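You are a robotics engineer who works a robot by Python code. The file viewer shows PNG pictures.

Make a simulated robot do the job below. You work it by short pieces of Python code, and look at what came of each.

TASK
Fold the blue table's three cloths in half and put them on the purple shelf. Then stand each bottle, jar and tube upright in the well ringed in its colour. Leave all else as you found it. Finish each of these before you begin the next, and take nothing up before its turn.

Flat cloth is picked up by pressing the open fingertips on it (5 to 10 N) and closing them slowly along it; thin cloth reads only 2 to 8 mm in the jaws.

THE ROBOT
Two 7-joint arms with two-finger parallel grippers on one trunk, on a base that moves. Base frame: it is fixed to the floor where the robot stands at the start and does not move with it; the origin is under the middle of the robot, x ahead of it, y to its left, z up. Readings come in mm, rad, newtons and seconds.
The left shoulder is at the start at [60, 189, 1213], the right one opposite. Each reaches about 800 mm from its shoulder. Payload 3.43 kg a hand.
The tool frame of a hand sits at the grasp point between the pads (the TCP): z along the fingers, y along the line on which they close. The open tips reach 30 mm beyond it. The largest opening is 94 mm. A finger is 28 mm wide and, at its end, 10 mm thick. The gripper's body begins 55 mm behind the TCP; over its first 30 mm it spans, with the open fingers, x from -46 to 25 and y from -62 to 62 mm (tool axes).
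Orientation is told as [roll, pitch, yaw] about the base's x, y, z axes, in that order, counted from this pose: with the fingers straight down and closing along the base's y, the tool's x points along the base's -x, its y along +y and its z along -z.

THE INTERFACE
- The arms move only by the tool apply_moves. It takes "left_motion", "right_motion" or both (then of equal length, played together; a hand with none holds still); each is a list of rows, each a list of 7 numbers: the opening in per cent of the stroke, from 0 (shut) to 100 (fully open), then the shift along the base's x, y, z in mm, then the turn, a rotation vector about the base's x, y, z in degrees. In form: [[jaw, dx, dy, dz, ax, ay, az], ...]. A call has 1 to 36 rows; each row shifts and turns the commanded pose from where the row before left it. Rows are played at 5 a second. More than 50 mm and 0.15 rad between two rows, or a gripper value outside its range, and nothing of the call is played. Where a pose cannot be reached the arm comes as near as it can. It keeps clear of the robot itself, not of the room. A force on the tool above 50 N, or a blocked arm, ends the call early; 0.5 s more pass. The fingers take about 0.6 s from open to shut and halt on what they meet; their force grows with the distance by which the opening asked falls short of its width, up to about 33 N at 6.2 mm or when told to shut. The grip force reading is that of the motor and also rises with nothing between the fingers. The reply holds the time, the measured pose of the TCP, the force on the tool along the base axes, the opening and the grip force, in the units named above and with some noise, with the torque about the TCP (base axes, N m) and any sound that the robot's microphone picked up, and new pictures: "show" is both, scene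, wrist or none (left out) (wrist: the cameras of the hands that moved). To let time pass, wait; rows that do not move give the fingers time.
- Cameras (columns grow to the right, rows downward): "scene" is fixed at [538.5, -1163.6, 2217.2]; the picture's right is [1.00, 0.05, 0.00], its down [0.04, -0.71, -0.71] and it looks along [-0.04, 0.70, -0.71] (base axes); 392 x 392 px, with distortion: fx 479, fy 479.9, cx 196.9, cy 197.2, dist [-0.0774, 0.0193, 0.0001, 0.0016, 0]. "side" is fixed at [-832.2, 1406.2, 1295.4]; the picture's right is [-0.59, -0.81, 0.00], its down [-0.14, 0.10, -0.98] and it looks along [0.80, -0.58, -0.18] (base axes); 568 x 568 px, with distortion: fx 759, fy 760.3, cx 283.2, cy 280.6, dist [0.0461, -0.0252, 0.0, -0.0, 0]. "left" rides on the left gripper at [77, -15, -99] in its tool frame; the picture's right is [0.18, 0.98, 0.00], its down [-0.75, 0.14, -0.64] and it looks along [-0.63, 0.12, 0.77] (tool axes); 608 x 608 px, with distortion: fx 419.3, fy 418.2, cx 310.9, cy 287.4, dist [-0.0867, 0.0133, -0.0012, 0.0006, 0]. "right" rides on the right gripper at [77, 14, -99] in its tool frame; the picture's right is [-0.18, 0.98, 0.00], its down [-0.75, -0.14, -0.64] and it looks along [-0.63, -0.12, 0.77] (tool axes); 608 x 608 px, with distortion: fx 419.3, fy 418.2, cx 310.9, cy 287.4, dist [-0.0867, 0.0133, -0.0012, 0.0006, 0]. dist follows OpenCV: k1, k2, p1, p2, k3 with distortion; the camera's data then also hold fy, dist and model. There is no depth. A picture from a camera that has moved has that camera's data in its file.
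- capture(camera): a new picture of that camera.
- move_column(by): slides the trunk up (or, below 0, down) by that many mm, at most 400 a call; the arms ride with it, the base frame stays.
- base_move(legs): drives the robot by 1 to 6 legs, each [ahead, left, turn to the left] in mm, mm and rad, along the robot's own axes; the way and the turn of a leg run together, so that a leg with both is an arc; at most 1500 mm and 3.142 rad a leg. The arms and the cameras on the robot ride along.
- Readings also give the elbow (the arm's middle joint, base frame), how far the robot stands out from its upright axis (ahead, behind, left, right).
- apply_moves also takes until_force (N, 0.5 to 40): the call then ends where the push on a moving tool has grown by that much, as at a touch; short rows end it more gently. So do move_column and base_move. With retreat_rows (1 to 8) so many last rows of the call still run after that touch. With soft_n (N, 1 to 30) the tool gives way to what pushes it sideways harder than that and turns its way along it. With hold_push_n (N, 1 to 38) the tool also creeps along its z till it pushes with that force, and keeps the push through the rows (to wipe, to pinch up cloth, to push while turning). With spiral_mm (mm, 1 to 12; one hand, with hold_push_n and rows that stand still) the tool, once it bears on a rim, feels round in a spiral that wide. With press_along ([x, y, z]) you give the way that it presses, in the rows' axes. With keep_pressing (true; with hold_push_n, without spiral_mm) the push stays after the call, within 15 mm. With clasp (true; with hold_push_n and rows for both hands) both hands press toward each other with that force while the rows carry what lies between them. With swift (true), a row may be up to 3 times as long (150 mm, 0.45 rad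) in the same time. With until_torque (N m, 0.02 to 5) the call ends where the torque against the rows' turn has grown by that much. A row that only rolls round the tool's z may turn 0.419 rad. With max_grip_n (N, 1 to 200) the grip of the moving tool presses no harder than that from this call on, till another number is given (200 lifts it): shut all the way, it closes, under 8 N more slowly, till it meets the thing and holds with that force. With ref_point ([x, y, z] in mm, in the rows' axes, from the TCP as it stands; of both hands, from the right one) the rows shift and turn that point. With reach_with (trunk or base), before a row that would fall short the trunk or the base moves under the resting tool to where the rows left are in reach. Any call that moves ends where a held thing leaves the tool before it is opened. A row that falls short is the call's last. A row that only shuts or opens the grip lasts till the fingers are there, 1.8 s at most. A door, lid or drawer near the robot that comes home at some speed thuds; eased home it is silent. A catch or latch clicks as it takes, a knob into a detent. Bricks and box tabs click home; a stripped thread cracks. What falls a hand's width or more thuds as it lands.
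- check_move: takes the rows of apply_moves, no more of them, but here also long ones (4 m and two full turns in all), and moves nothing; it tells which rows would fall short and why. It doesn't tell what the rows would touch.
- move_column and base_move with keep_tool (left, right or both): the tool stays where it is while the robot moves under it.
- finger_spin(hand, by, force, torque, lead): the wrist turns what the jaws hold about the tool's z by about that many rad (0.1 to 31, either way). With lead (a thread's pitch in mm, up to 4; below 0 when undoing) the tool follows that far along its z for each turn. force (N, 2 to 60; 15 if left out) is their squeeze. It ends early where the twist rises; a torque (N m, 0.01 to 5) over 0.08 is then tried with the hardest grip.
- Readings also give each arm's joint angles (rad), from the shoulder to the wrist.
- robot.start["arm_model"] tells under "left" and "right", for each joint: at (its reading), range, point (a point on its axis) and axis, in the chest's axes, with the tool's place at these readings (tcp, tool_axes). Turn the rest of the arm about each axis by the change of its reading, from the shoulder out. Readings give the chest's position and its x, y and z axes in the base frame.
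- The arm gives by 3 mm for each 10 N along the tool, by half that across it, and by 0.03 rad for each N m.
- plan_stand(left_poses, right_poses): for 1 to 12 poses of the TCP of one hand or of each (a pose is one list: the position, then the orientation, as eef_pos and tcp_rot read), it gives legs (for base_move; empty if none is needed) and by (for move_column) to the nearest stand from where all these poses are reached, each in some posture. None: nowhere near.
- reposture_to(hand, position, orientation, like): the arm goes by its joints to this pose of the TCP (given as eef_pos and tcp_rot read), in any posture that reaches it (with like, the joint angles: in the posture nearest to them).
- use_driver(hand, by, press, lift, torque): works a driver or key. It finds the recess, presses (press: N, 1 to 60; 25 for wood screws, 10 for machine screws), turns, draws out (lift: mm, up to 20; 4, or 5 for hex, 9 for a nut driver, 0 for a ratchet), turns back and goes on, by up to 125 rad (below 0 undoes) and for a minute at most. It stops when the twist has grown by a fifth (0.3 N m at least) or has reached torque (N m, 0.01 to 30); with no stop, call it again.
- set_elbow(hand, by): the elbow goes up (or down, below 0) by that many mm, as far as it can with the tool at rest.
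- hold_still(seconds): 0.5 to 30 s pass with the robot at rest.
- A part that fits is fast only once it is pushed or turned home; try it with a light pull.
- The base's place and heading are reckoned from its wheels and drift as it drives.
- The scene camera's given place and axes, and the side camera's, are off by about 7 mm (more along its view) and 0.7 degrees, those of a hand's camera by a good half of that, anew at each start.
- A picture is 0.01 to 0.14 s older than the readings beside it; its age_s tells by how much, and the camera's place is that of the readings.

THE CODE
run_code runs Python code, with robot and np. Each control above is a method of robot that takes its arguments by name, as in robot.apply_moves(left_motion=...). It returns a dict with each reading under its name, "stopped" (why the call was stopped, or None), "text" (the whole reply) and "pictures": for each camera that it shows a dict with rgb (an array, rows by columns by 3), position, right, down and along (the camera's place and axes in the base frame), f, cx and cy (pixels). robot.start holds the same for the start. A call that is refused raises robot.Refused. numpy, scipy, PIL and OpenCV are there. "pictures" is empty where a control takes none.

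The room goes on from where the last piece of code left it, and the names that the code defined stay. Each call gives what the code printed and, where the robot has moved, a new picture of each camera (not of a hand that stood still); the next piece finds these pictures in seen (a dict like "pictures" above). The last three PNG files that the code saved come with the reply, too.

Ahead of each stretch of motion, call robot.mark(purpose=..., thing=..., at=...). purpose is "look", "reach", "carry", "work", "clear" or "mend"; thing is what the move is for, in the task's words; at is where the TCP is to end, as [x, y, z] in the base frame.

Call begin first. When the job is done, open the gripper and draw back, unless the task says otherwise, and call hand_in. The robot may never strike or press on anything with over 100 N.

Request:
begin()

```text
The code runs in /workdir/runs/start0.
time: 0.0
left_eef_pos: [359.9, 294.7, 983.7]
left_tcp_rot: [0.002, -0.005, -0.005]
left_contact_force: [0.0, 0.0, 0.0]
left_moment: [0.0, 0.0, 0.0]
left_gripper_width: 94.0
left_grasp_force: 0.1
left_joint angles: [0.337, 0.386, 0.468, 1.99, -0.002, 0.291, -0.34]
left_elbow: [250.8, 256.2, 1437.8]
right_eef_pos: [353.1, 9.8, 970.5]
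right_tcp_rot: [0.003, -0.007, 0.0]
right_contact_force: [0.0, 0.0, 0.0]
right_moment: [0.0, 0.0, 0.0]
right_gripper_width: 94.0
right_grasp_force: 0.1
right_joint angles: [-0.595, 0.496, 0.443, 1.848, -0.002, 0.344, 0.597]
right_elbow: [245.8, -62.9, 1418.1]
trunk travel left (down, up): [-785.0, 205.0]
robot x, y, heading: [2.8, 0.9, 0.001]
stands out: [410.0, 230.0, 360.0, 280.0]
chest position: [1.4, 1.0, 1212.3]
chest axes: [[1.0, 0.0, -0.0014], [0.0, 1.0, -0.001], [0.0014, 0.001, 1.0]]
at 0 s; pictures: scene, right, left, side
```

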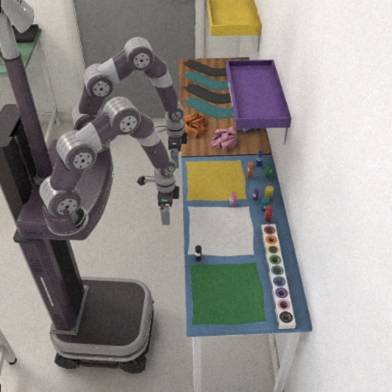

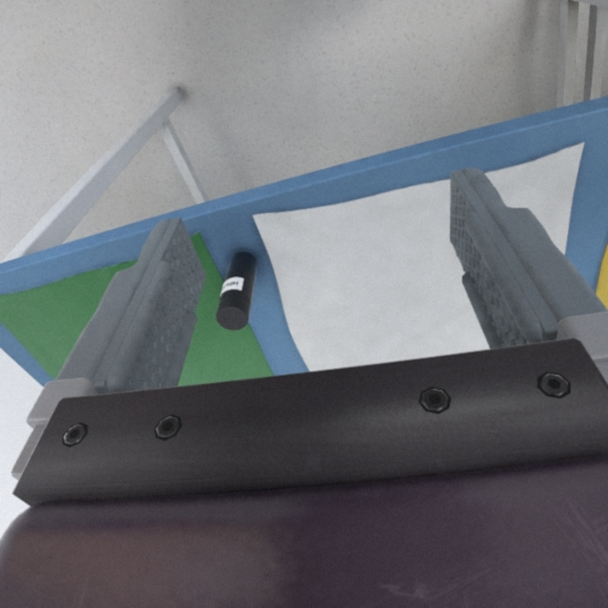

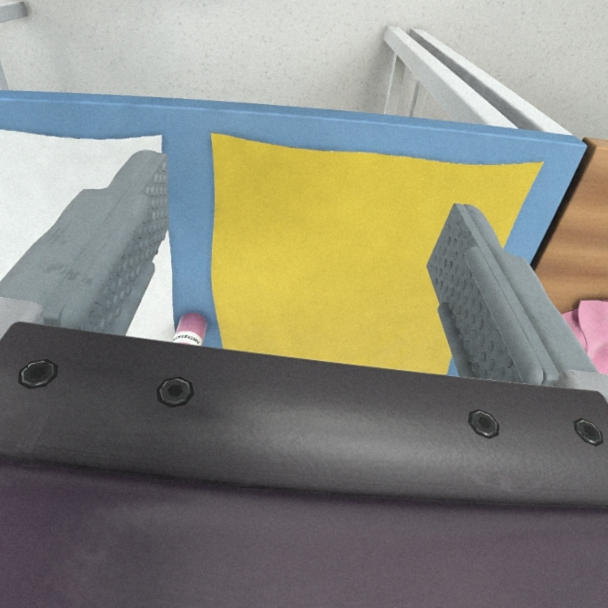

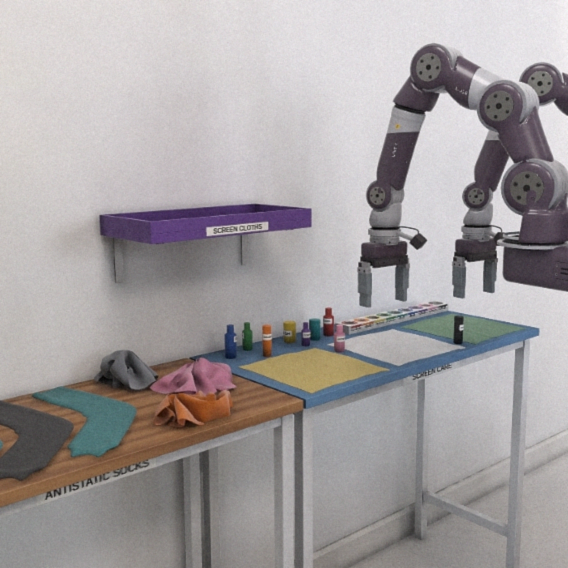

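```python
import cv2, numpy as np
from PIL import Image
print(robot.start.keys())
P=robot.start['pictures']
for k,v in P.items():
    print(k,{a:(b if a!='rgb' else b.shape) for a,b in v.items()})
print(robot.start['arm_model'])
def save(name,img,box=None,s=3):
    if box: img=img[box[1]:box[3],box[0]:box[2]]
    Image.fromarray(cv2.resize(img,None,fx=s,fy=s,interpolation=cv2.INTER_CUBIC)).save(name)
save('a.png',P['scene']['rgb'],(160,130,330,350),5)
save('b.png',P['side']['rgb'],(180,280,550,420),4)
save('c.png',P['side']['rgb'],(80,180,330,300),5)
```

```text
dict_keys(['stopped', 'text', 'time', 'left_eef_pos', 'left_tcp_rot', 'left_contact_force', 'left_moment', 'left_gripper_width', 'left_grasp_force', 'left_joint angles', 'left_elbow', 'right_eef_pos', 'right_tcp_rot', 'right_contact_force', 'right_moment', 'right_gripper_width', 'right_grasp_force', 'right_joint angles', 'right_elbow', 'trunk travel left (down, up)', 'robot x, y, heading', 'stands out', 'chest position', 'chest axes', 'pictures', 'arm_model'])
scene {'position': array([  538.5, -1163.6,  2217.2]), 'right': array([0.9987, 0.0507, 0.    ]), 'down': array([ 0.0359, -0.7077, -0.7056]), 'along': array([-0.0358,  0.7047, -0.7086]), 'f': 479.0, 'cx': 196.9, 'cy': 197.2, 'fy': 479.9, 'dist': array([-0.0774,  0.0193,  0.0001,  0.0016,  0.    ]), 'model': 'radial', 'age_s': 0.024, 'rgb': (392, 392, 3)}
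right {'position': array([ 275.6,   23.1, 1069.6]), 'right': array([0.1846, 0.9828, 0.0049]), 'down': array([ 0.7496, -0.1441,  0.6459]), 'along': array([ 0.6356, -0.1156, -0.7634]), 'f': 419.3, 'cx': 310.9, 'cy': 287.4, 'fy': 418.2, 'dist': array([-0.0867,  0.0133, -0.0012,  0.0006,  0.    ]), 'model': 'radial', 'age_s': 0.027, 'rgb': (608, 608, 3)}
left {'position': array([ 281.5,  279.1, 1083.9]), 'right': array([-1.788e-01,  9.838e-01,  8.000e-04]), 'down': array([0.7516, 0.136 , 0.6455]), 'along': array([ 0.635 ,  0.116 , -0.7638]), 'f': 419.3, 'cx': 310.9, 'cy': 287.4, 'fy': 418.2, 'dist': array([-0.0867,  0.0133, -0.0012,  0.0006,  0.    ]), 'model': 'radial', 'age_s': 0.018, 'rgb': (608, 608, 3)}
side {'position': array([-832.2, 1406.2, 1295.4]), 'right': array([-0.5861, -0.8102,  0.    ]), 'down': array([-0.144 ,  0.1042, -0.9841]), 'along': array([ 0.7973, -0.5768, -0.1777]), 'f': 759.0, 'cx': 283.2, 'cy': 280.6, 'fy': 760.3, 'dist': array([ 0.0461, -0.0252,  0.    , -0.    ,  0.    ]), 'model': 'radial', 'age_s': 0.035, 'rgb': (568, 568, 3)}
{'left': {'at': [0.3372, 0.38572, 0.46775, 1.9895, -0.00209, 0.2913, -0.33964], 'range': [[-2.25147, 2.25147], [-0.31416, 2.70526], [-0.45379, 1.65806], [0.03491, 2.56563], [-2.86234, 2.86234], [-2.00713, 0.95993], [-3.00197, 3.00197]], 'point': [[58.4, 187.7, -99.3], [58.3, 187.7, 0.7], [114.4, 207.3, 147.9], [248.7, 254.3, 226.3], [304.2, 273.8, 153.9], [355.5, 291.8, -21.8], [356.0, 292.1, -91.8]], 'axis': [[-0.0014, -0.001, 1.0], [-0.3308, 0.9437, 0.0004], [-0.3308, 0.9437, 0.0004], [-0.3308, 0.9437, 0.0004], [-0.279, -0.0983, 0.9553], [-0.3289, 0.9444, 0.0011], [-0.008, -0.004, 1.0]], 'slides': [False, False, False, False, False, False, False], 'tcp': [357.1, 292.6, -226.8], 'tool_axes': [[-1.0, 0.0046, -0.008], [0.0046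, 1.0, 0.004], [0.008, 0.004, -1.0]]}, 'right': {'at': [-0.59568, 0.4962, 0.44366, 1.84795, -0.00105, 0.34383, 0.59638], 'range': [[-2.25147, 2.25147], [-0.31416, 2.70526], [-0.45379, 1.65806], [0.03491, 2.56563], [-2.86234, 2.86234], [-2.00713, 0.95993], [-3.00197, 3.00197]], 'point': [[58.4, -189.9, -99.7], [58.3, -190.0, 0.3], [120.7, -147.7, 140.0], [243.6, -64.4, 206.0], [295.5, -29.3, 136.9], [348.5, 6.7, -35.5], [349.1, 7.1, -105.5]], 'axis': [[0.0014, 0.001, -1.0], [-0.561, 0.8278, 0.0], [-0.561, 0.8278, 0.0], [-0.561, 0.8278, 0.0], [0.2881, 0.1953, -0.9375], [-0.5618, 0.8272, -0.0003], [0.0098, 0.0062, -0.9999]], 'slides': [False, False, False, False, False, False, False], 'tcp': [350.5, 7.9, -240.5], 'tool_axes': [[-1.0, -0.0001, -0.0098], [-0.0002, 1.0, 0.0062], [0.0098, 0.0062, -0.9999]]}}
at 0 s; pictures: a.png, b.png, c.png
```

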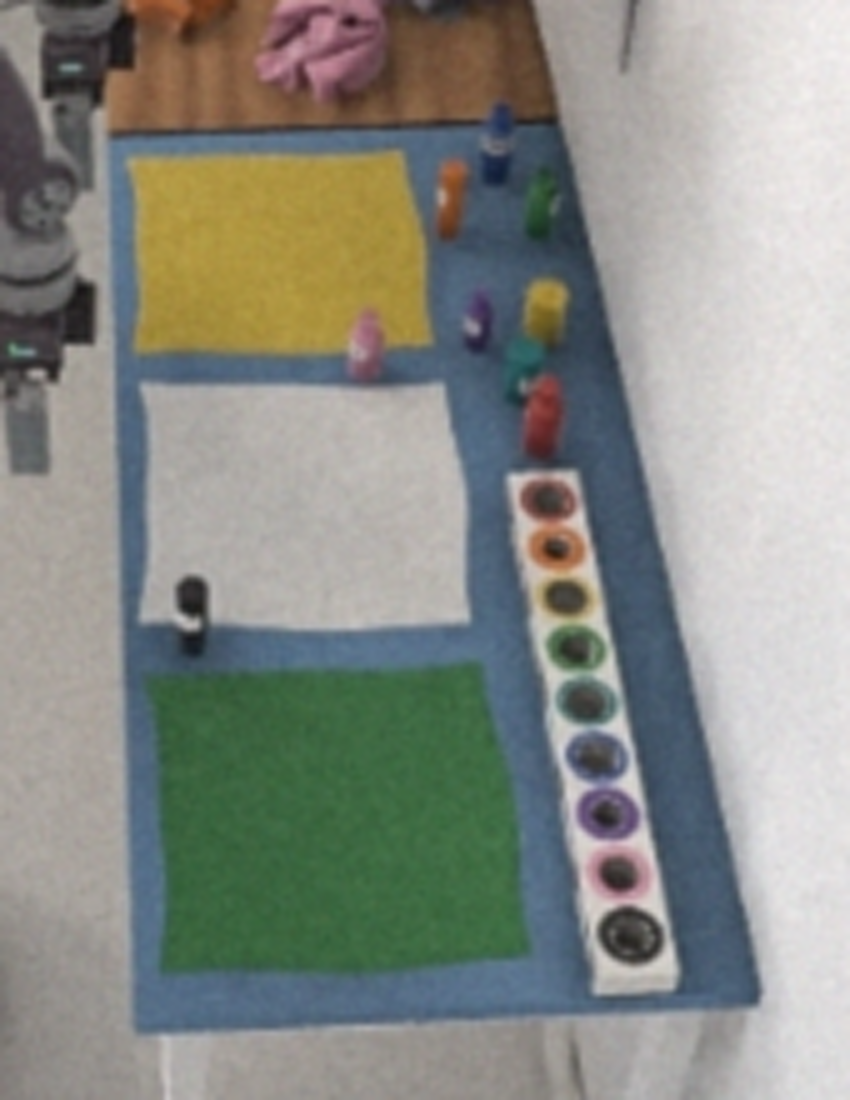

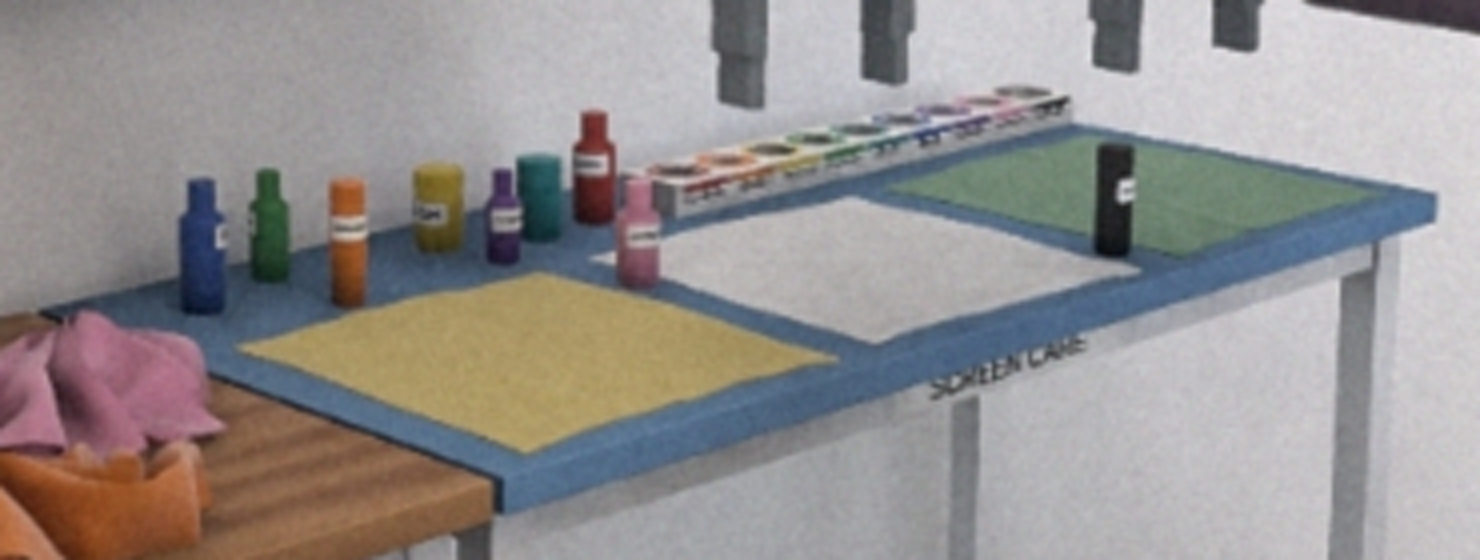

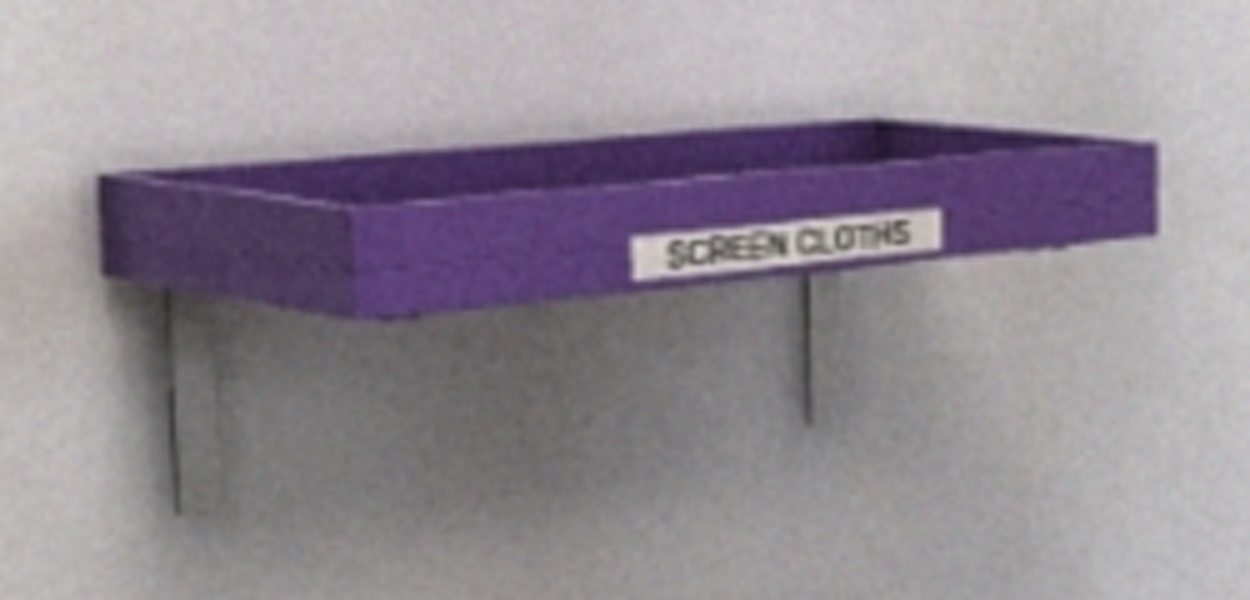

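```python
def ray(c,u,v):
    K=np.array([[c['f'],0,c['cx']],[0,c.get('fy',c['f']),c['cy']],[0,0,1.]])
    p=cv2.undistortPointsIter(np.array([[[u,v]]],float),K,np.array(c['dist'],float),None,None,(3,50,1e-9))[0,0]
    d=p[0]*np.array(c['right'])+p[1]*np.array(c['down'])+np.array(c['along'])
    return np.array(c['position'],float),d/np.linalg.norm(d)
def onz(c,u,v,z):
    o,d=ray(c,u,v); return o+d*(z-o[2])/d[2]
def proj(c,X):
    X=np.atleast_2d(np.array(X,float))-np.array(c['position'])
    R=np.array([c['right'],c['down'],c['along']],float)
    Xc=X@R.T
    x=Xc[:,0]/Xc[:,2];y=Xc[:,1]/Xc[:,2]
    k1,k2,p1,p2,k3=c['dist']; r2=x*x+y*y
    f=1+k1*r2+k2*r2*r2+k3*r2**3
    xd=x*f+2*p1*x*y+p2*(r2+2*x*x); yd=y*f+p1*(r2+2*y*y)+2*p2*x*y
    return np.stack([c['f']*xd+c['cx'],c.get('fy',c['f'])*yd+c['cy']],1)
def tri(obs):
    A=np.zeros((3,3));b=np.zeros(3);rs=[]
    for c,u,v in obs:
        o,d=ray(c,u,v);M=np.eye(3)-np.outer(d,d);A+=M;b+=M@o;rs.append((o,M))
    X=np.linalg.solve(A,b)
    return X,[round(float(np.linalg.norm(M@(X-o))),1) for o,M in rs]
def avg(cam,n=8):
    ims=[];c=None
    for i in range(n):
        r=robot.capture(camera=cam)
        c=r['pictures'][cam]; ims.append(c['rgb'].astype(float))
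    c=dict(c); c['rgb']=np.clip(np.mean(ims,0)+.5,0,255).astype(np.uint8); return c
A0={k:avg(k,10) for k in ['scene','side','left','right']}
def crop(name,img,box,s,step=10):
    im=cv2.resize(img[box[1]:box[3],box[0]:box[2]],None,fx=s,fy=s,interpolation=cv2.INTER_CUBIC).copy()
    for u in range((box[0]//step+1)*step,box[2],step):
        x=int((u-box[0]+.5)*s-.5); cv2.line(im,(x,0),(x,8),(255,0,0),1); cv2.putText(im,str(u),(x-12,20),0,0.38,(255,0,0),1)
    for v in range((box[1]//step+1)*step,box[3],step):
        y=int((v-box[1]+.5)*s-.5); cv2.line(im,(0,y),(8,y),(255,0,0),1); cv2.putText(im,str(v),(10,y+4),0,0.38,(255,0,0),1)
    Image.fromarray(im).save(name)
crop('a.png',A0['scene']['rgb'],(160,140,330,350),6)
crop('b.png',A0['side']['rgb'],(180,290,550,420),4,20)
crop('c.png',A0['scene']['rgb'],(160,0,330,170),6)
```

```text
at 0 s; pictures: a.png, b.png, c.png
```

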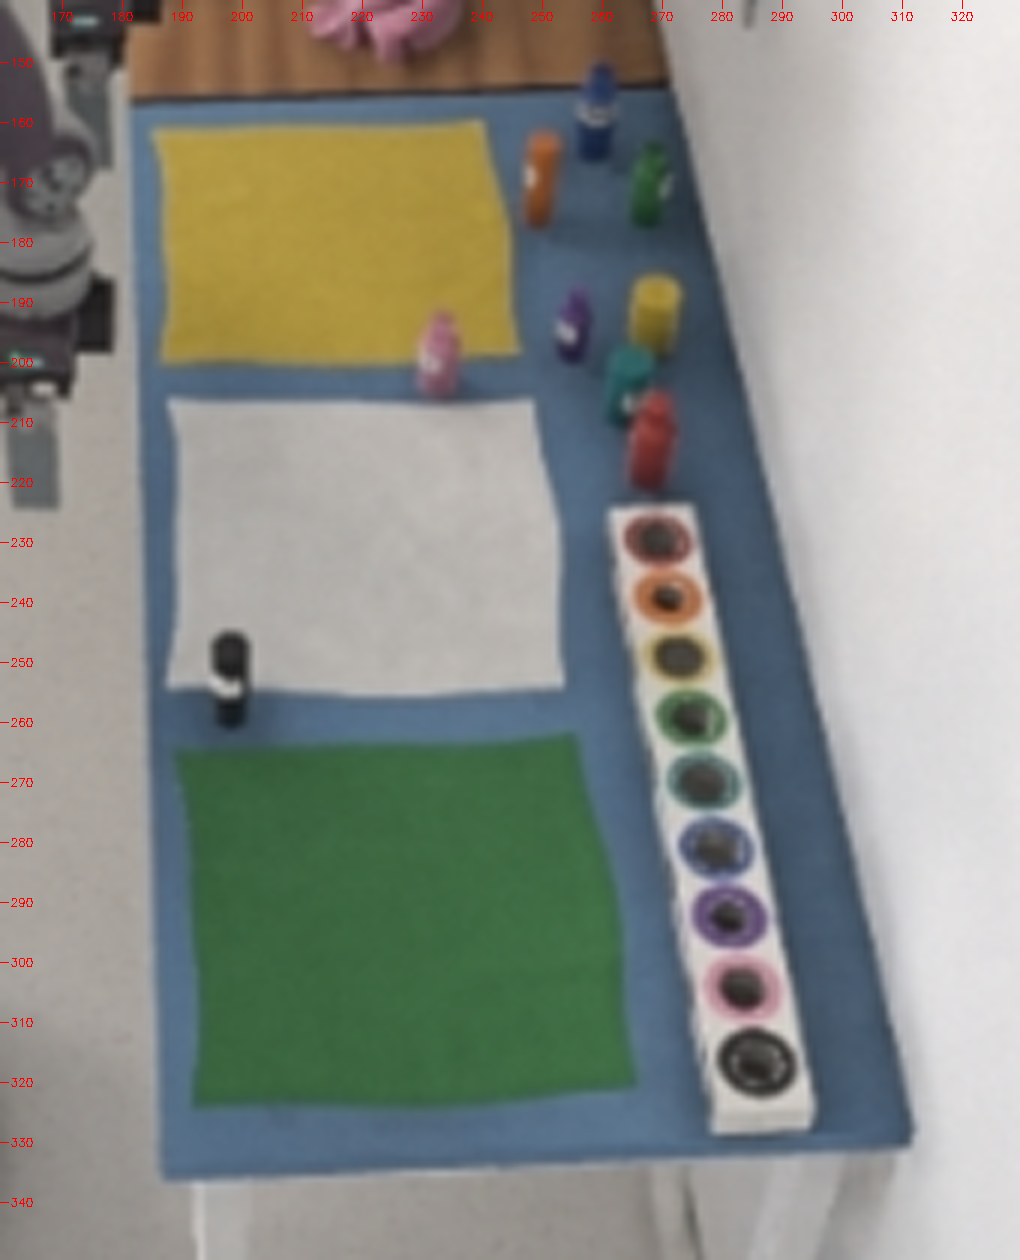

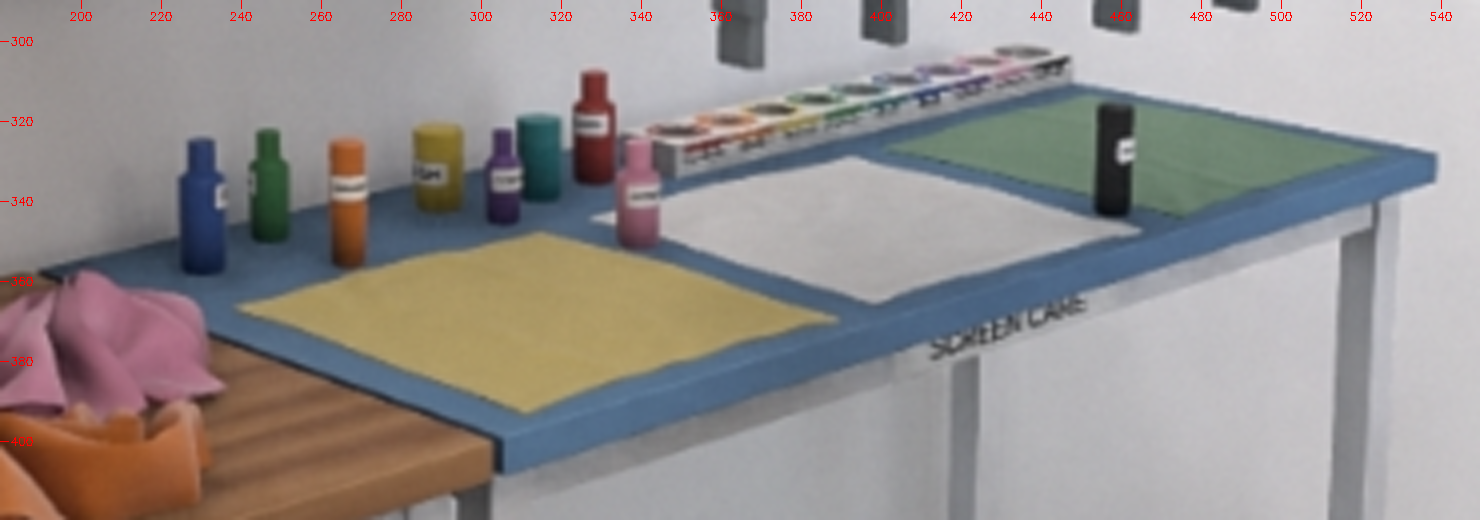

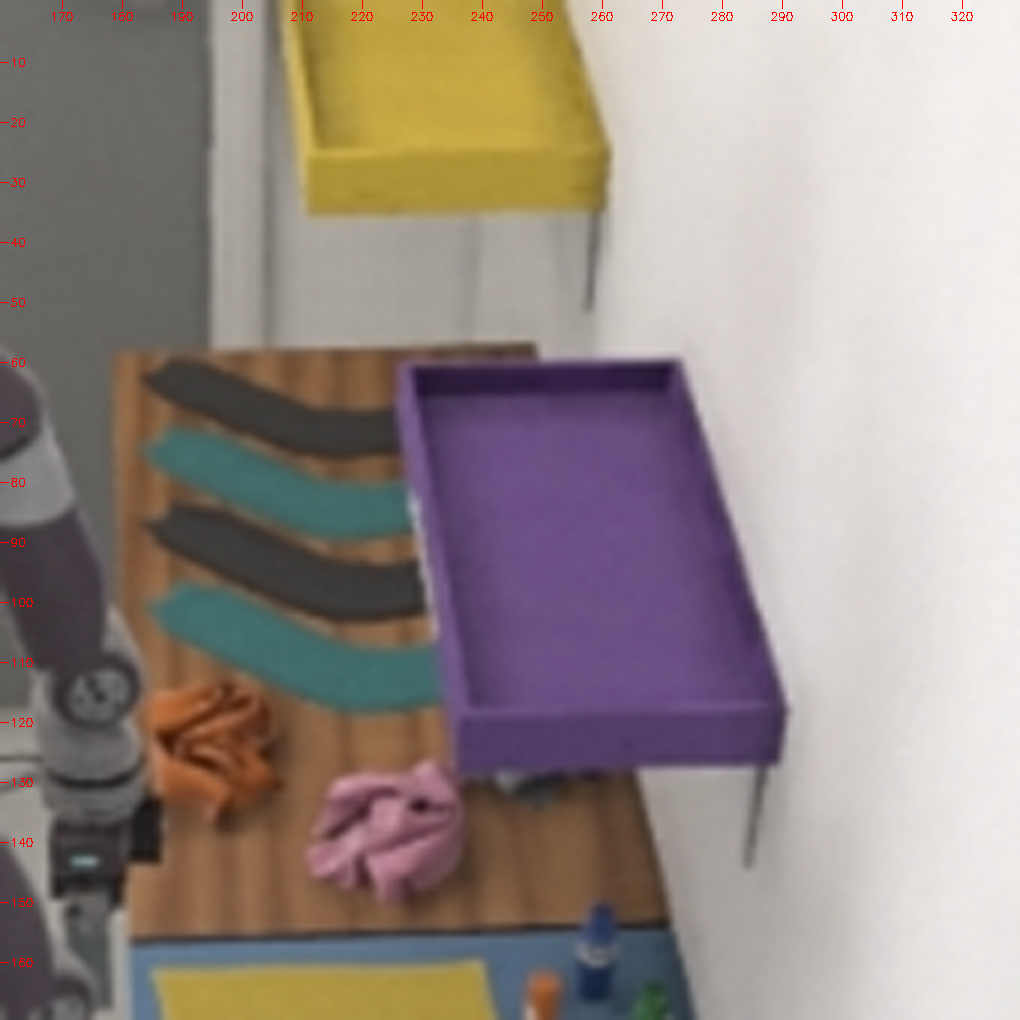

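```python
def cv(box,s): return lambda x,y:((x+.5)/s-.5+box[0],(y+.5)/s-.5+box[1])
a=cv((160,140),6); b=cv((180,290),4); c=cv((160,0),6); sh=cv((80,180),5)
S,D,L,R=A0['scene'],A0['side'],A0['left'],A0['right']
pts={
'Y_nl':[(S,*a(152,128)),(D,*b(527,413)),(L,544,162)],
'Y_nr':[(S,*a(161,361)),(D,*b(841,320)),(L,212,133)],
'Y_fl':[(S,*a(485,121)),(D,*b(235,308))],
'Y_fr':[(S,*a(521,355)),(D,*b(541,232))],
'W_nl':[(S,*a(167,399)),(D,*b(876,304)),(L,162,136),(R,584,142)],
'W_nr':[(S,*a(166,689)),(D,*b(1143,231)),(R,252,215)],
'W_fl':[(S,*a(534,400)),(D,*b(588,219))],
'W_fr':[(S,*a(565,688)),(D,*b(853,156))],
'G_nl':[(S,*a(174,752)),(D,*b(1186,217)),(R,200,233)],
'G_nr':[(S,*a(192,1107)),(D,*b(1388,154))],
'G_fl':[(S,*a(577,734)),(D,*b(884,150))],
'G_fr':[(S,*a(638,1085)),(D,*b(1085,97))],
'T_nl':[(S,*a(131,103)),(D,*b(503,441)),(L,586,143)],
'T_nr':[(S,*a(163,1172)),(D,*b(1437,154))],
'T_fl':[(S,*a(669,88)),(D,*b(45,274))],
'sh_nl':[(S,*c(397,362)),(D,*sh(353,209))],
'sh_nr':[(S,*c(456,713)),(D,*sh(1158,143))],
'sh_fl':[(S,*c(680,360)),(D,*sh(99,176))],
'sh_fr':[(S,*c(788,708)),(D,*sh(878,118))],
'sh_nr_b':[(S,*c(456,769)),(D,*sh(1158,233))],
'blk_top':[(S,*a(231,645)),(D,*b(1115,106)),(R,232,318)],
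}
for k,o in pts.items():
    X,r=tri(o); print(k,X.round(0),r, (tri(o[:2])[0].round(0) if len(o)>2 else ''))
print(tri(pts['W_nl'][2:]))
crop('a.png',L['rgb'],(0,60,608,400),2,50)
crop('b.png',R['rgb'],(0,60,608,400),2,50)
```

```text
Y_nl [382. 473. 787.] [21.3, 16.5, 8.3] [389. 467. 787.]
Y_nr [406. 226. 786.] [21.4, 16.9, 6.6] [411. 222. 789.]
Y_fl [642. 487. 788.] [17.4, 17.4] 
Y_fr [663. 240. 789.] [16.7, 16.7] 
W_nl [413. 191. 788.] [19.7, 16.9, 6.2, 3.0] [418. 186. 789.]
W_nr [431. -56. 787.] [16.8, 19.4, 5.5] [432. -63. 790.]
W_fl [670. 196. 789.] [17.4, 17.4] 
W_fr [683. -53. 792.] [17.1, 17.1] 
G_nl [ 438. -104.  786.] [16.9, 21.0, 7.0] [ 440. -112.  790.]
G_nr [ 465. -354.  790.] [17.4, 17.4] 
G_fl [688. -87. 790.] [17.8, 17.8] 
G_fr [ 715. -328.  790.] [15.7, 15.7] 
T_nl [363. 503. 783.] [22.7, 16.1, 8.7] [370. 498. 784.]
T_nr [ 451. -392.  787.] [16.6, 16.6] 
T_fl [784. 535. 785.] [18.0, 18.0] 
sh_nl [ 564.  734. 1151.] [12.5, 12.5] 
sh_nr [ 602.  298. 1153.] [13.5, 13.5] 
sh_fl [ 773.  754. 1149.] [11.7, 11.7] 
sh_fr [ 810.  317. 1153.] [12.3, 12.3] 
sh_nr_b [ 603.  297. 1110.] [14.2, 14.2] 
blk_top [473. -76. 857.] [16.3, 18.2, 5.9] [475. -83. 861.]
(array([409.01178559, 192.98280901, 790.11514756]), [3.6, 3.6])
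at 0 s; pictures: a.png, b.png
```

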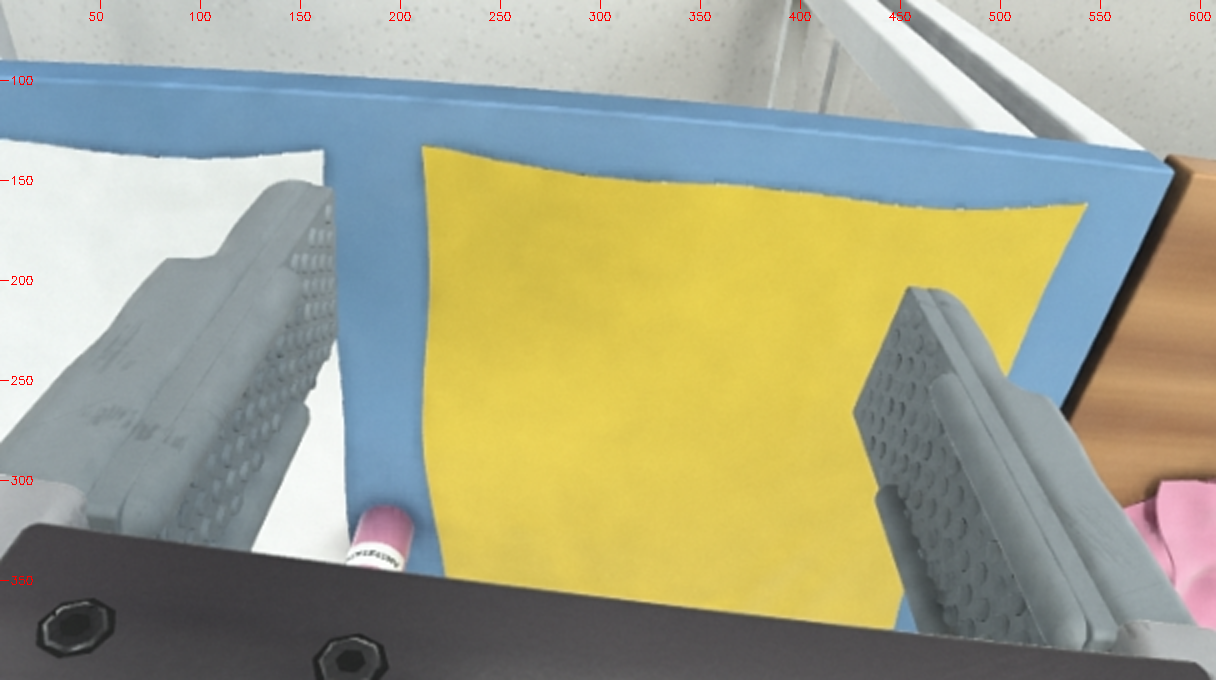

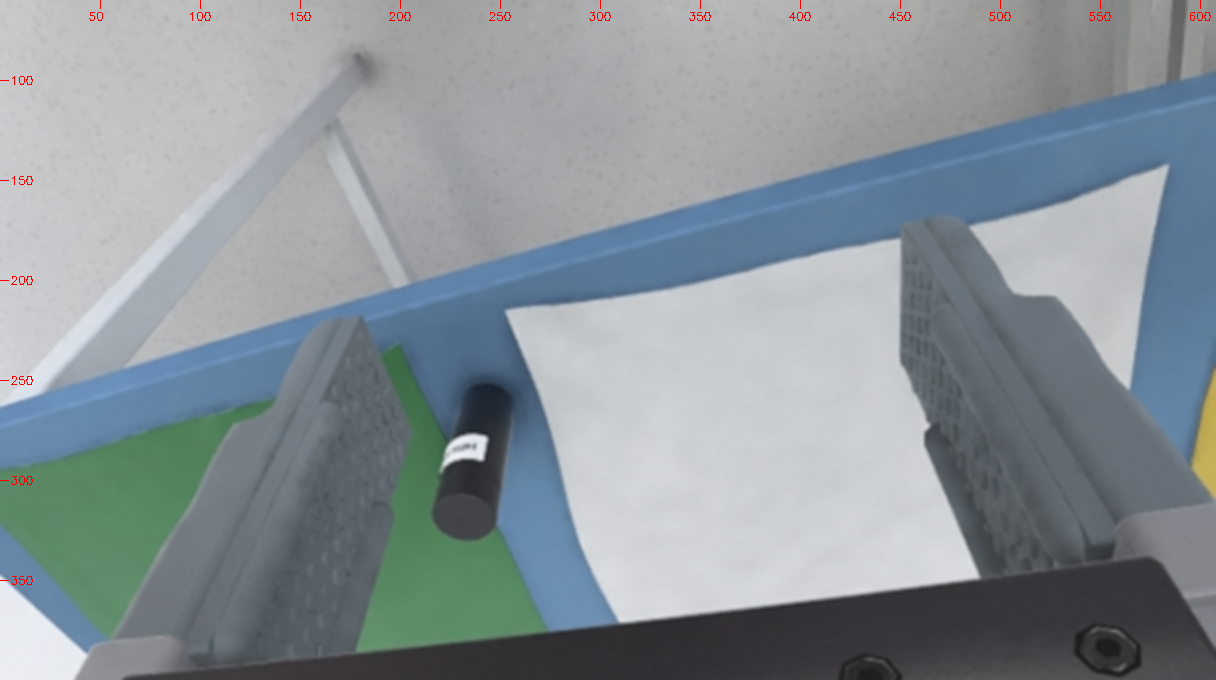

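```python
from scipy.spatial.transform import Rotation as Rot
R0=np.diag([-1.,1,-1])
def Rtool(rpy): return Rot.from_euler('xyz',rpy).as_matrix()@R0
st=robot.start
def tips(pos,rpy,w=94):
    Rt=Rtool(rpy);out={}
    for sy in (1,-1):
        for sx in (1,-1):
            for o in (0,10):
                out[(sy,sx,o)]=np.array(pos)+Rt@np.array([14*sx,sy*(w/2+o),30])
    return out
def overlay(cam,Xs,box,s,name,step=10):
    crop(name,cam['rgb'],box,s,step)
    im=np.array(Image.open(name))
    for p in proj(cam,Xs):
        x=(p[0]-box[0]+.5)*s-.5;y=(p[1]-box[1]+.5)*s-.5
        cv2.circle(im,(int(round(x)),int(round(y))),2,(255,0,0),-1)
    Image.fromarray(im).save(name)
tl=tips(st['left_eef_pos'],st['left_tcp_rot']);tr=tips(st['right_eef_pos'],st['right_tcp_rot'])
allt=list(tl.values())+list(tr.values())
overlay(D,allt,(345,240,510,320),8,'a.png')
overlay(S,allt,(140,125,200,235),9,'b.png')
overlay(L,list(tl.values()),(80,120,540,320),3,'c.png',20)
for k in tl: print(k,proj(L,tl[k]).round(1),proj(R,tr[k]).round(1),proj(D,tl[k]).round(1),proj(D,tr[k]).round(1),proj(S,tl[k]).round(1),proj(S,tr[k]).round(1))
```

```text
(1, 1, 0) [[451.2 212.4]] [[446.4 164. ]] [[364.  306.8]] [[457.4 297.7]] [[168.7 153.1]] [[159.9 205.3]]
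(1, 1, 10) [[476.8 217.1]] [[477.1 159.1]] [[360.4 307.4]] [[454.5 298.2]] [[169.  151.5]] [[160.2 203.4]]
(1, -1, 0) [[423.9 273.1]] [[445.5 234.9]] [[355.3 304.5]] [[448.3 295.7]] [[175.5 153.3]] [[167.4 205.5]]
(1, -1, 10) [[447.3 276.7]] [[472.8 230.8]] [[351.7 305.1]] [[445.4 296.2]] [[175.7 151.7]] [[167.7 203.6]]
(-1, 1, 0) [[183.  166.7]] [[174.8 210.7]] [[396.2 301.6]] [[484.1 293.3]] [[166.4 168.3]] [[157.1 224.4]]
(-1, 1, 10) [[152.8 161.9]] [[148.9 215.6]] [[399.5 301.1]] [[486.8 292.8]] [[166.2 170. ]] [[156.8 226.5]]
(-1, -1, 0) [[183.2 236.5]] [[201.9 272.2]] [[387.4 299.5]] [[474.9 291.4]] [[173.4 168.6]] [[164.9 224.6]]
(-1, -1, 10) [[156.2 232.5]] [[178.2 275.9]] [[390.7 298.9]] [[477.6 290.9]] [[173.2 170.3]] [[164.7 226.7]]
at 0 s; pictures: a.png, b.png, c.png
```

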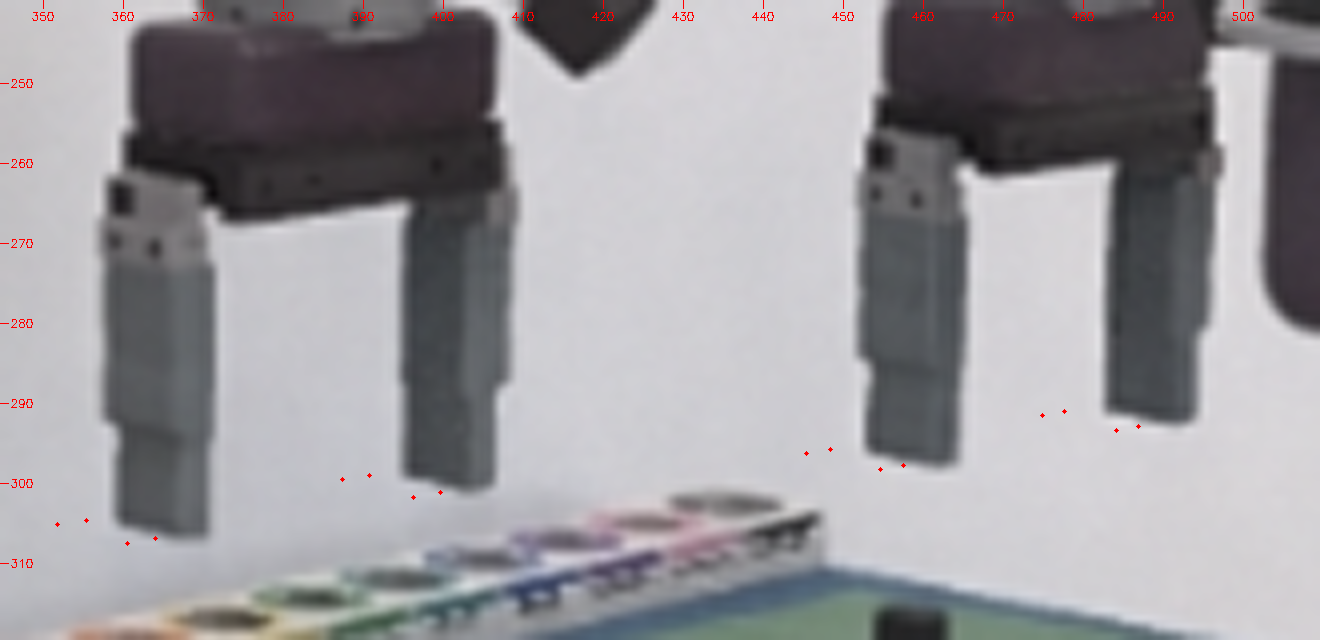

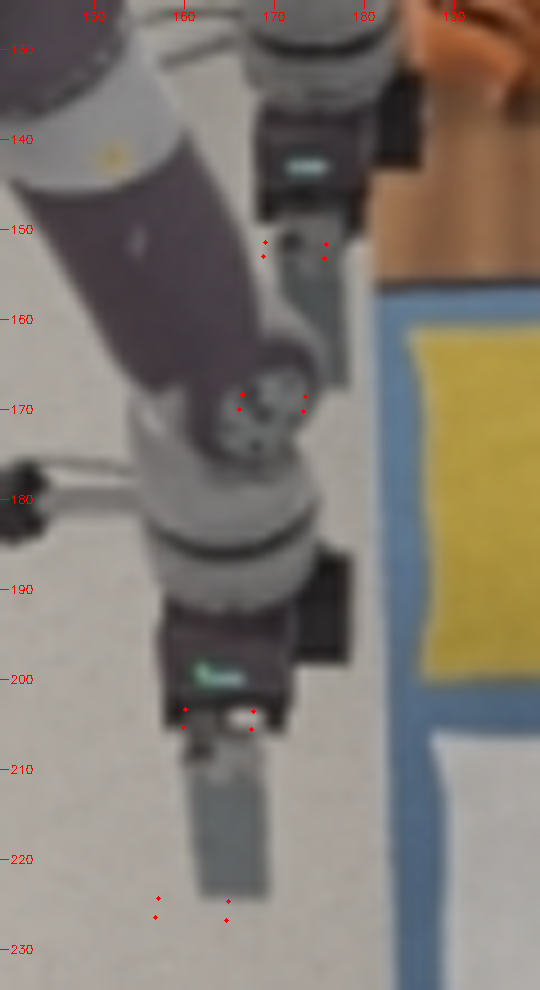

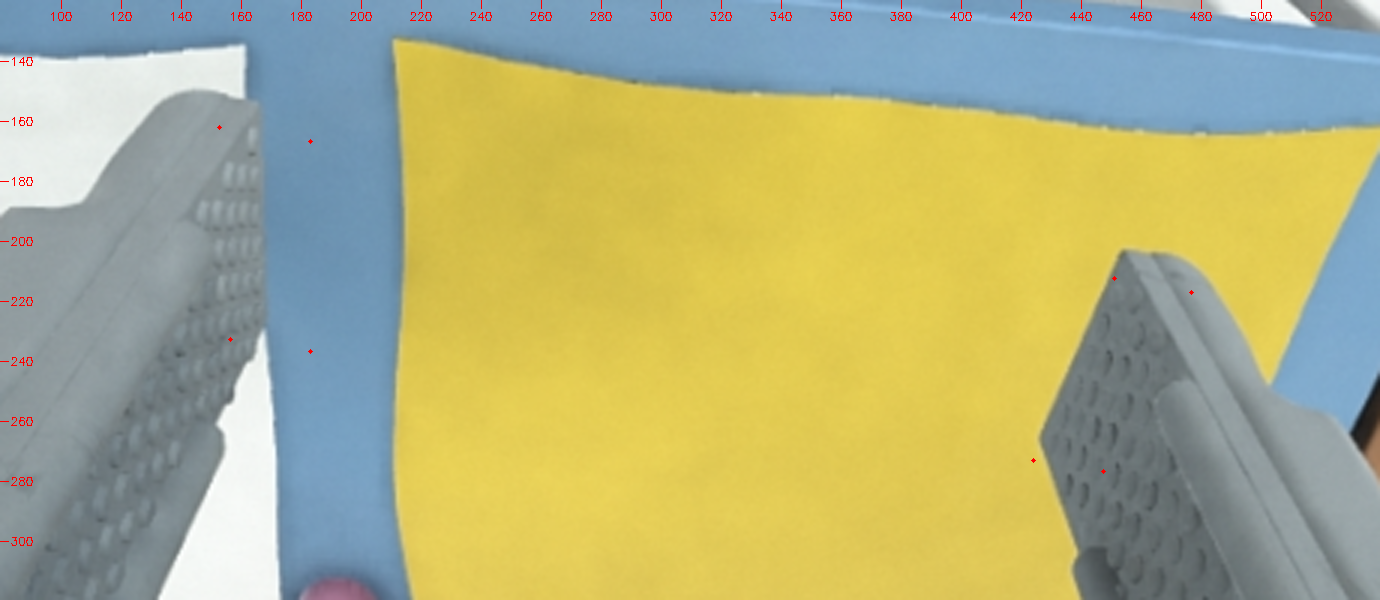

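```python
from scipy.optimize import least_squares
def corr(cam,p):
    # p: rot(3,rad) and shift(3,mm) in the camera's own axes
    Rc=np.array([cam['right'],cam['down'],cam['along']],float).T
    U,_,Vt=np.linalg.svd(Rc);Rc=U@Vt
    c=dict(cam);Rn=Rc@Rot.from_rotvec(p[:3]).as_matrix()
    c['position']=np.array(cam['position'])+Rc@p[3:6]
    c['right'],c['down'],c['along']=Rn.T
    return c
cams=['scene','side','left','right']
name={id(S):'scene',id(D):'side',id(L):'left',id(R):'right'}
pts['W_nl'][2]=(L,161.4,134.5); pts['W_nl'][3]=(R,584,141.8); pts['Y_nr'][2]=(L,210.7,132.6); pts['Y_nl'][2]=(L,543.6,161.5)
pts['W_nr'][2]=(R,252.3,214.5); pts['G_nl'][2]=(R,200.5,232); pts['blk_top'][2]=(R,232.3,317.8)
pts['T_nl'][2]=(L,586,145)
a8=cv((345,240),8); b9=cv((140,125),9)
known=[('left',tl[(1,1,0)],(454.0,203.3),1.5),('left',tl[(1,-1,0)],(426.3,266),1.5),('left',tl[(-1,1,0)],(165.7,154),1.5),('left',tl[(-1,-1,0)],(168.3,228),3),
('right',tr[(-1,1,0)],(180.75,218.25),1.5),('right',tr[(-1,-1,0)],(205.3,276.3),1.5),('right',tr[(1,1,0)],(450.3,172.8),1.5),('right',tr[(1,-1,0)],(450.3,241.3),1.5),
('side',tl[(1,1,0)],a8(209,538),1.5),('side',tl[(1,-1,10)],a8(116,524),1.5),('side',tl[(-1,-1,0)],a8(403,480),1.5),('side',tl[(-1,1,10)],a8(495,487),1.5),
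('side',tr[(1,1,0)],a8(958,464),1.5),('side',tr[(1,-1,10)],a8(865,453),1.5),('side',tr[(-1,-1,0)],a8(1105,411),1.5),('side',tr[(-1,1,10)],a8(1197,420),1.5),
('scene',tr[(-1,1,10)],b9(199,897),1.),('scene',tr[(-1,-1,10)],b9(270,899),1.),('scene',tl[(-1,-1,10)],b9(349,390),1.)]
keys=list(pts)
X0=np.array([tri(pts[k])[0] for k in keys])
def res(x):
    C={k:corr(A0[k],x[6*i:6*i+6]) for i,k in enumerate(cams)}
    zt,zs=x[24:26];X=x[26:].reshape(-1,3);r=[]
    for i,k in enumerate(cams):
        s=1 if i<2 else .6
        r+=list(x[6*i:6*i+3]/(np.radians(.6)*s))+list(x[6*i+3:6*i+6]/(np.array([6,6,12])*s))
    for k,P_ in zip(keys,X):
        for cm,u,v in pts[k]:
            n=name[id(cm)]
            r+=list((proj(C[n],P_)[0]-(u,v))/(0.5 if n in('scene','side') else 2.5))
        if k[0] in 'YWG': r.append((P_[2]-zt-1.5)/.7)
        if k[0]=='T': r.append((P_[2]-zt)/2)
        if k in('sh_nl','sh_nr','sh_fl','sh_fr'): r.append((P_[2]-zs)/1)
    for n,P_,uv,sg in known: r+=list((proj(C[n],P_)[0]-uv)/sg)
    return np.array(r)
sol=least_squares(res,np.r_[np.zeros(24),787,1151,X0.ravel()],loss='soft_l1',x_scale=np.r_[np.tile([.01]*3+[5]*3,4),np.ones(2+X0.size)*5])
x=sol.x;CAL={k:x[6*i:6*i+6] for i,k in enumerate(cams)}
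for k in cams: print(k,np.degrees(CAL[k][:3]).round(2),CAL[k][3:].round(1))
print('table',x[24],'shelf',x[25],'rms',np.sqrt(np.mean(sol.fun**2)),np.abs(sol.fun).max())
PT={k:v for k,v in zip(keys,x[26:].reshape(-1,3))}
for k in keys: print(k,PT[k].round(1))
Sc,Dc,Lc,Rc_=[corr(A0[k],CAL[k]) for k in cams]
bot={'blue':((601,69),(202,141),(595,150),(203,267)),'green':((655,146),(268,131),(646,217),(270,236)),'orange':((544,141),(347,142),(538,218),(349,262)),
'yellow':((658,289),(438,127),(652,343),(439,206)),'purple':((579,291),(502,131),(572,351),(504,218)),'teal':((632,360),(538,118),(627,413),(540,195)),
'red':((659,399),(594,73),(648,475),(595,179)),'pink':((443,318),(638,142),(437,388),(639,243)),'black':((231,645),(1115,106),(231,716),(1113,210))}
BOT={}
for k,(s1,d1,s2,d2) in bot.items():
    T,r=tri([(Sc,*a(*s1)),(Dc,*b(*d1))]);B,r2=tri([(Sc,*a(*s2)),(Dc,*b(*d2))]);BOT[k]=T
    print(k,T.round(0),r,B.round(0),r2)
print('base',[onz(Sc,u,v,z).round(0) for u,v,z in[(153,295,250),(150,335,250),(140,368,0),(55,345,250)]])
```

```text
scene [-0.27 -0.52 -0.23] [-1.4 -0.6  3. ]
side [ 0.02 -0.37  0.37] [-4.2 -0.4  7.1]
left [ 0.06 -0.    0.04] [2.2 1.6 9.6]
right [ 0.05 -0.17 -0.2 ] [-1.2 -2.1 -1.2]
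table 781.0891099227574 shelf 1144.712020711817 rms 0.40481859617883253 1.5141214780524404
Y_nl [379.1 477.3 782.6]
Y_nr [403.5 231.3 782.5]
Y_fl [630.6 498.3 782.7]
Y_fr [655.  252.5 782.6]
W_nl [411.6 195.5 782.8]
W_nr [428.9 -53.7 782.6]
W_fl [662.7 208.5 782.6]
W_fr [678.4 -40.7 782.9]
G_nl [ 436.4 -101.8  782.5]
G_nr [ 464.8 -345.9  782.6]
G_fl [684.3 -75.9 782.6]
G_fr [ 714.4 -317.   782.4]
T_nl [360.9 506.8 779.2]
T_nr [ 452.1 -384.4  779.6]
T_fl [771.3 547.1 780.3]
sh_nl [ 546.   749.1 1144.9]
sh_nr [ 589.7  314.7 1144.8]
sh_fl [ 754.5  768.7 1144.4]
sh_fr [ 798.5  333.7 1144.8]
sh_nr_b [ 591.8  313.1 1102.3]
blk_top [471.  -72.4 853. ]
blue [710. 469. 863.] [0.5, 0.5] [713. 469. 784.] [0.1, 0.1]
green [747. 398. 852.] [0.1, 0.1] [748. 398. 784.] [0.2, 0.2]
orange [668. 392. 859.] [0.6, 0.6] [669. 392. 784.] [0.1, 0.1]
yellow [745. 268. 837.] [0.1, 0.1] [746. 267. 784.] [0.6, 0.6]
purple [690. 257. 843.] [0.3, 0.3] [690. 256. 785.] [0.1, 0.1]
teal [725. 200. 836.] [0.9, 0.9] [726. 199. 784.] [0.3, 0.3]
red [738. 143. 857.] [0.1, 0.1] [738. 142. 784.] [0.5, 0.5]
pink [597. 220. 848.] [0.5, 0.5] [597. 219. 782.] [1.2, 1.2]
black [471. -73. 853.] [0.4, 0.4] [471. -74. 784.] [0.3, 0.3]
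base [array([242., 102., 250.]), array([ 254., -110.,  250.]), array([ 191., -155.,    0.]), array([-166., -188.,  250.])]
at 0 s; pictures: none, as the robot has not moved
```

```python
TH=np.radians(5.8); ZT=781.
RT=Rot.from_euler('z',TH).as_matrix()
def W(u,v,z): return RT@np.array([u,v,z],float)
def UV(p): return RT.T@np.array(p,float)
AM=st['arm_model']
def fk(h,q):
    m=AM[h];Rm=np.eye(3);t=np.zeros(3);P=[]
    for i in range(7):
        ax=np.array(m['axis'][i]);ax=ax/np.linalg.norm(ax);pt=np.array(m['point'][i])
        P.append(Rm@pt+t)
        Ri=Rot.from_rotvec(ax*(q[i]-m['at'][i])).as_matrix()
        t=t+Rm@(pt-Ri@pt);Rm=Rm@Ri
    return Rm@np.array(m['tcp'])+t,Rm@np.array(m['tool_axes']).T,np.array(P)
def ik(h,p,Rt,base,zc,q0=None):
    # base=(x,y,heading)
    Rb=Rot.from_euler('z',base[2]).as_matrix();o=np.array([base[0],base[1],zc])
    pc=Rb.T@(p-o);Rc=Rb.T@Rt;m=AM[h];rg=np.array(m['range']);q0=np.array(m['at'] if q0 is None else q0)
    def f(q):
        a_,b_,_=fk(h,q);return np.r_[a_-pc,200*Rot.from_matrix(b_@Rc.T).as_rotvec(),.5*(q-q0)]
    s=least_squares(f,np.clip(q0,rg[:,0]+.01,rg[:,1]-.01),bounds=(rg[:,0],rg[:,1]))
    return s.x,np.linalg.norm(s.fun[:6]),(Rb@fk(h,s.x)[2].T).T+o
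def ori(yaw,tilt=0,head=TH):
    # hand yawed about its own axis, then fingers tilted forward toward heading 'head'
    return Rot.from_euler('z',head).as_matrix()@Rot.from_euler('y',-np.radians(tilt)).as_matrix()@Rot.from_euler('z',np.radians(yaw)).as_matrix()@R0
def rpy(Rt): return Rot.from_matrix(Rt@R0.T).as_euler('xyz')
print(ori(-90,45).round(2))
for k in PT: print(k,UV(PT[k]).round(0),end='; ')
for k in BOT: print(k,UV(BOT[k]).round(0),end='; ')
print()
for bu in (20,60,100):
  for zc in (1212,1310,1410):
    out=[]
    for (u,z,tilt) in [(790,1245,30),(790,1240,45),(700,1140,45),(551,781,0),(500,1270,30)]:
        Rt=ori(-90,tilt);p=W(u,472+95,z)-30*Rt[:,2];bb=W(bu,472,0)
        q,e,J=ik('left',p,Rt,(bb[0],bb[1],TH),zc);out.append((round(e),q[[1,2,3,5]].round(1).tolist()))
    print(bu,zc,out)
```

```text
[[-0.1   0.7   0.7 ]
 [ 0.99  0.07  0.07]
 [-0.    0.71 -0.71]]
Y_nl [425. 436. 783.]; Y_nr [425. 189. 783.]; Y_fl [678. 432. 783.]; Y_fr [677. 185. 783.]; W_nl [429. 153. 783.]; W_nr [421. -97. 783.]; W_fl [680. 140. 783.]; W_fr [ 671. -109.  783.]; G_nl [ 424. -145.  782.]; G_nr [ 427. -391.  783.]; G_fl [ 673. -145.  783.]; G_fr [ 679. -388.  782.]; T_nl [410. 468. 779.]; T_nr [ 411. -428.  780.]; T_fl [823. 466. 780.]; sh_nl [ 619.  690. 1145.]; sh_nr [ 618.  253. 1145.]; sh_fl [ 828.  689. 1144.]; sh_fr [ 828.  251. 1145.]; sh_nr_b [ 620.  252. 1102.]; blk_top [ 461. -120.  853.]; blue [754. 395. 863.]; green [784. 321. 852.]; orange [704. 323. 859.]; yellow [768. 191. 837.]; purple [713. 186. 843.]; teal [742. 125. 836.]; red [748.  68. 857.]; pink [617. 159. 848.]; black [ 461. -120.  853.]; 
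20 1212 [(42, [1.1, -0.2, 0.6, 1.0]), (0, [1.1, -0.1, 0.6, 0.8]), (0, [0.6, 0.2, 1.4, 0.2]), (0, [1.3, 0.2, 1.1, 0.5]), (0, [0.0, 0.1, 1.8, 0.8])]
20 1310 [(19, [1.3, -0.2, 0.5, 1.0]), (0, [1.0, -0.0, 0.9, 0.5]), (0, [0.5, 0.9, 0.9, 0.2]), (0, [1.7, 0.1, 0.8, 0.6]), (0, [0.1, 0.2, 2.0, 0.4])]
20 1410 [(6, [1.5, -0.2, 0.4, 1.0]), (0, [1.1, 0.0, 0.9, 0.3]), (0, [1.1, 0.1, 1.4, -0.3]), (23, [2.3, -0.2, 0.3, 0.7]), (0, [-0.0, 0.7, 1.8, 0.2])]
60 1212 [(23, [1.0, -0.2, 0.8, 1.0]), (0, [0.8, -0.0, 1.0, 0.6]), (0, [0.3, 0.5, 1.4, 0.2]), (0, [1.2, 0.3, 1.3, 0.4]), (0, [-0.1, 0.1, 1.9, 0.8])]
60 1310 [(0, [1.1, -0.1, 0.7, 0.9]), (0, [0.8, 0.1, 1.2, 0.3]), (0, [0.8, 0.0, 1.8, -0.2]), (0, [1.5, 0.2, 1.0, 0.4]), (0, [-0.1, 0.2, 2.1, 0.4])]
60 1410 [(0, [1.1, -0.0, 0.9, 0.7]), (0, [0.9, 0.3, 1.1, 0.2]), (0, [0.9, 0.3, 1.6, -0.4]), (0, [2.2, -0.2, 0.4, 0.7]), (0, [-0.2, 0.9, 1.8, 0.2])]
100 1212 [(8, [0.9, -0.2, 1.0, 1.0]), (0, [0.6, 0.0, 1.3, 0.5]), (0, [0.1, 0.8, 1.4, 0.2]), (0, [1.1, 0.4, 1.4, 0.3]), (0, [-0.2, 0.1, 2.0, 0.8])]
100 1310 [(0, [0.8, 0.0, 1.1, 0.7]), (0, [0.6, 0.2, 1.4, 0.3]), (0, [0.6, 0.2, 1.9, -0.3]), (0, [1.4, 0.3, 1.2, 0.2]), (0, [-0.2, 0.3, 2.2, 0.4])]
100 1410 [(0, [0.9, 0.1, 1.1, 0.5]), (0, [0.5, 0.8, 1.0, 0.2]), (0, [0.8, 0.4, 1.7, -0.5]), (0, [1.9, 0.1, 0.8, 0.4]), (0, [-0.3, 0.9, 2.0, 0.2])]
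at 0 s; pictures: none, as the robot has not moved
```

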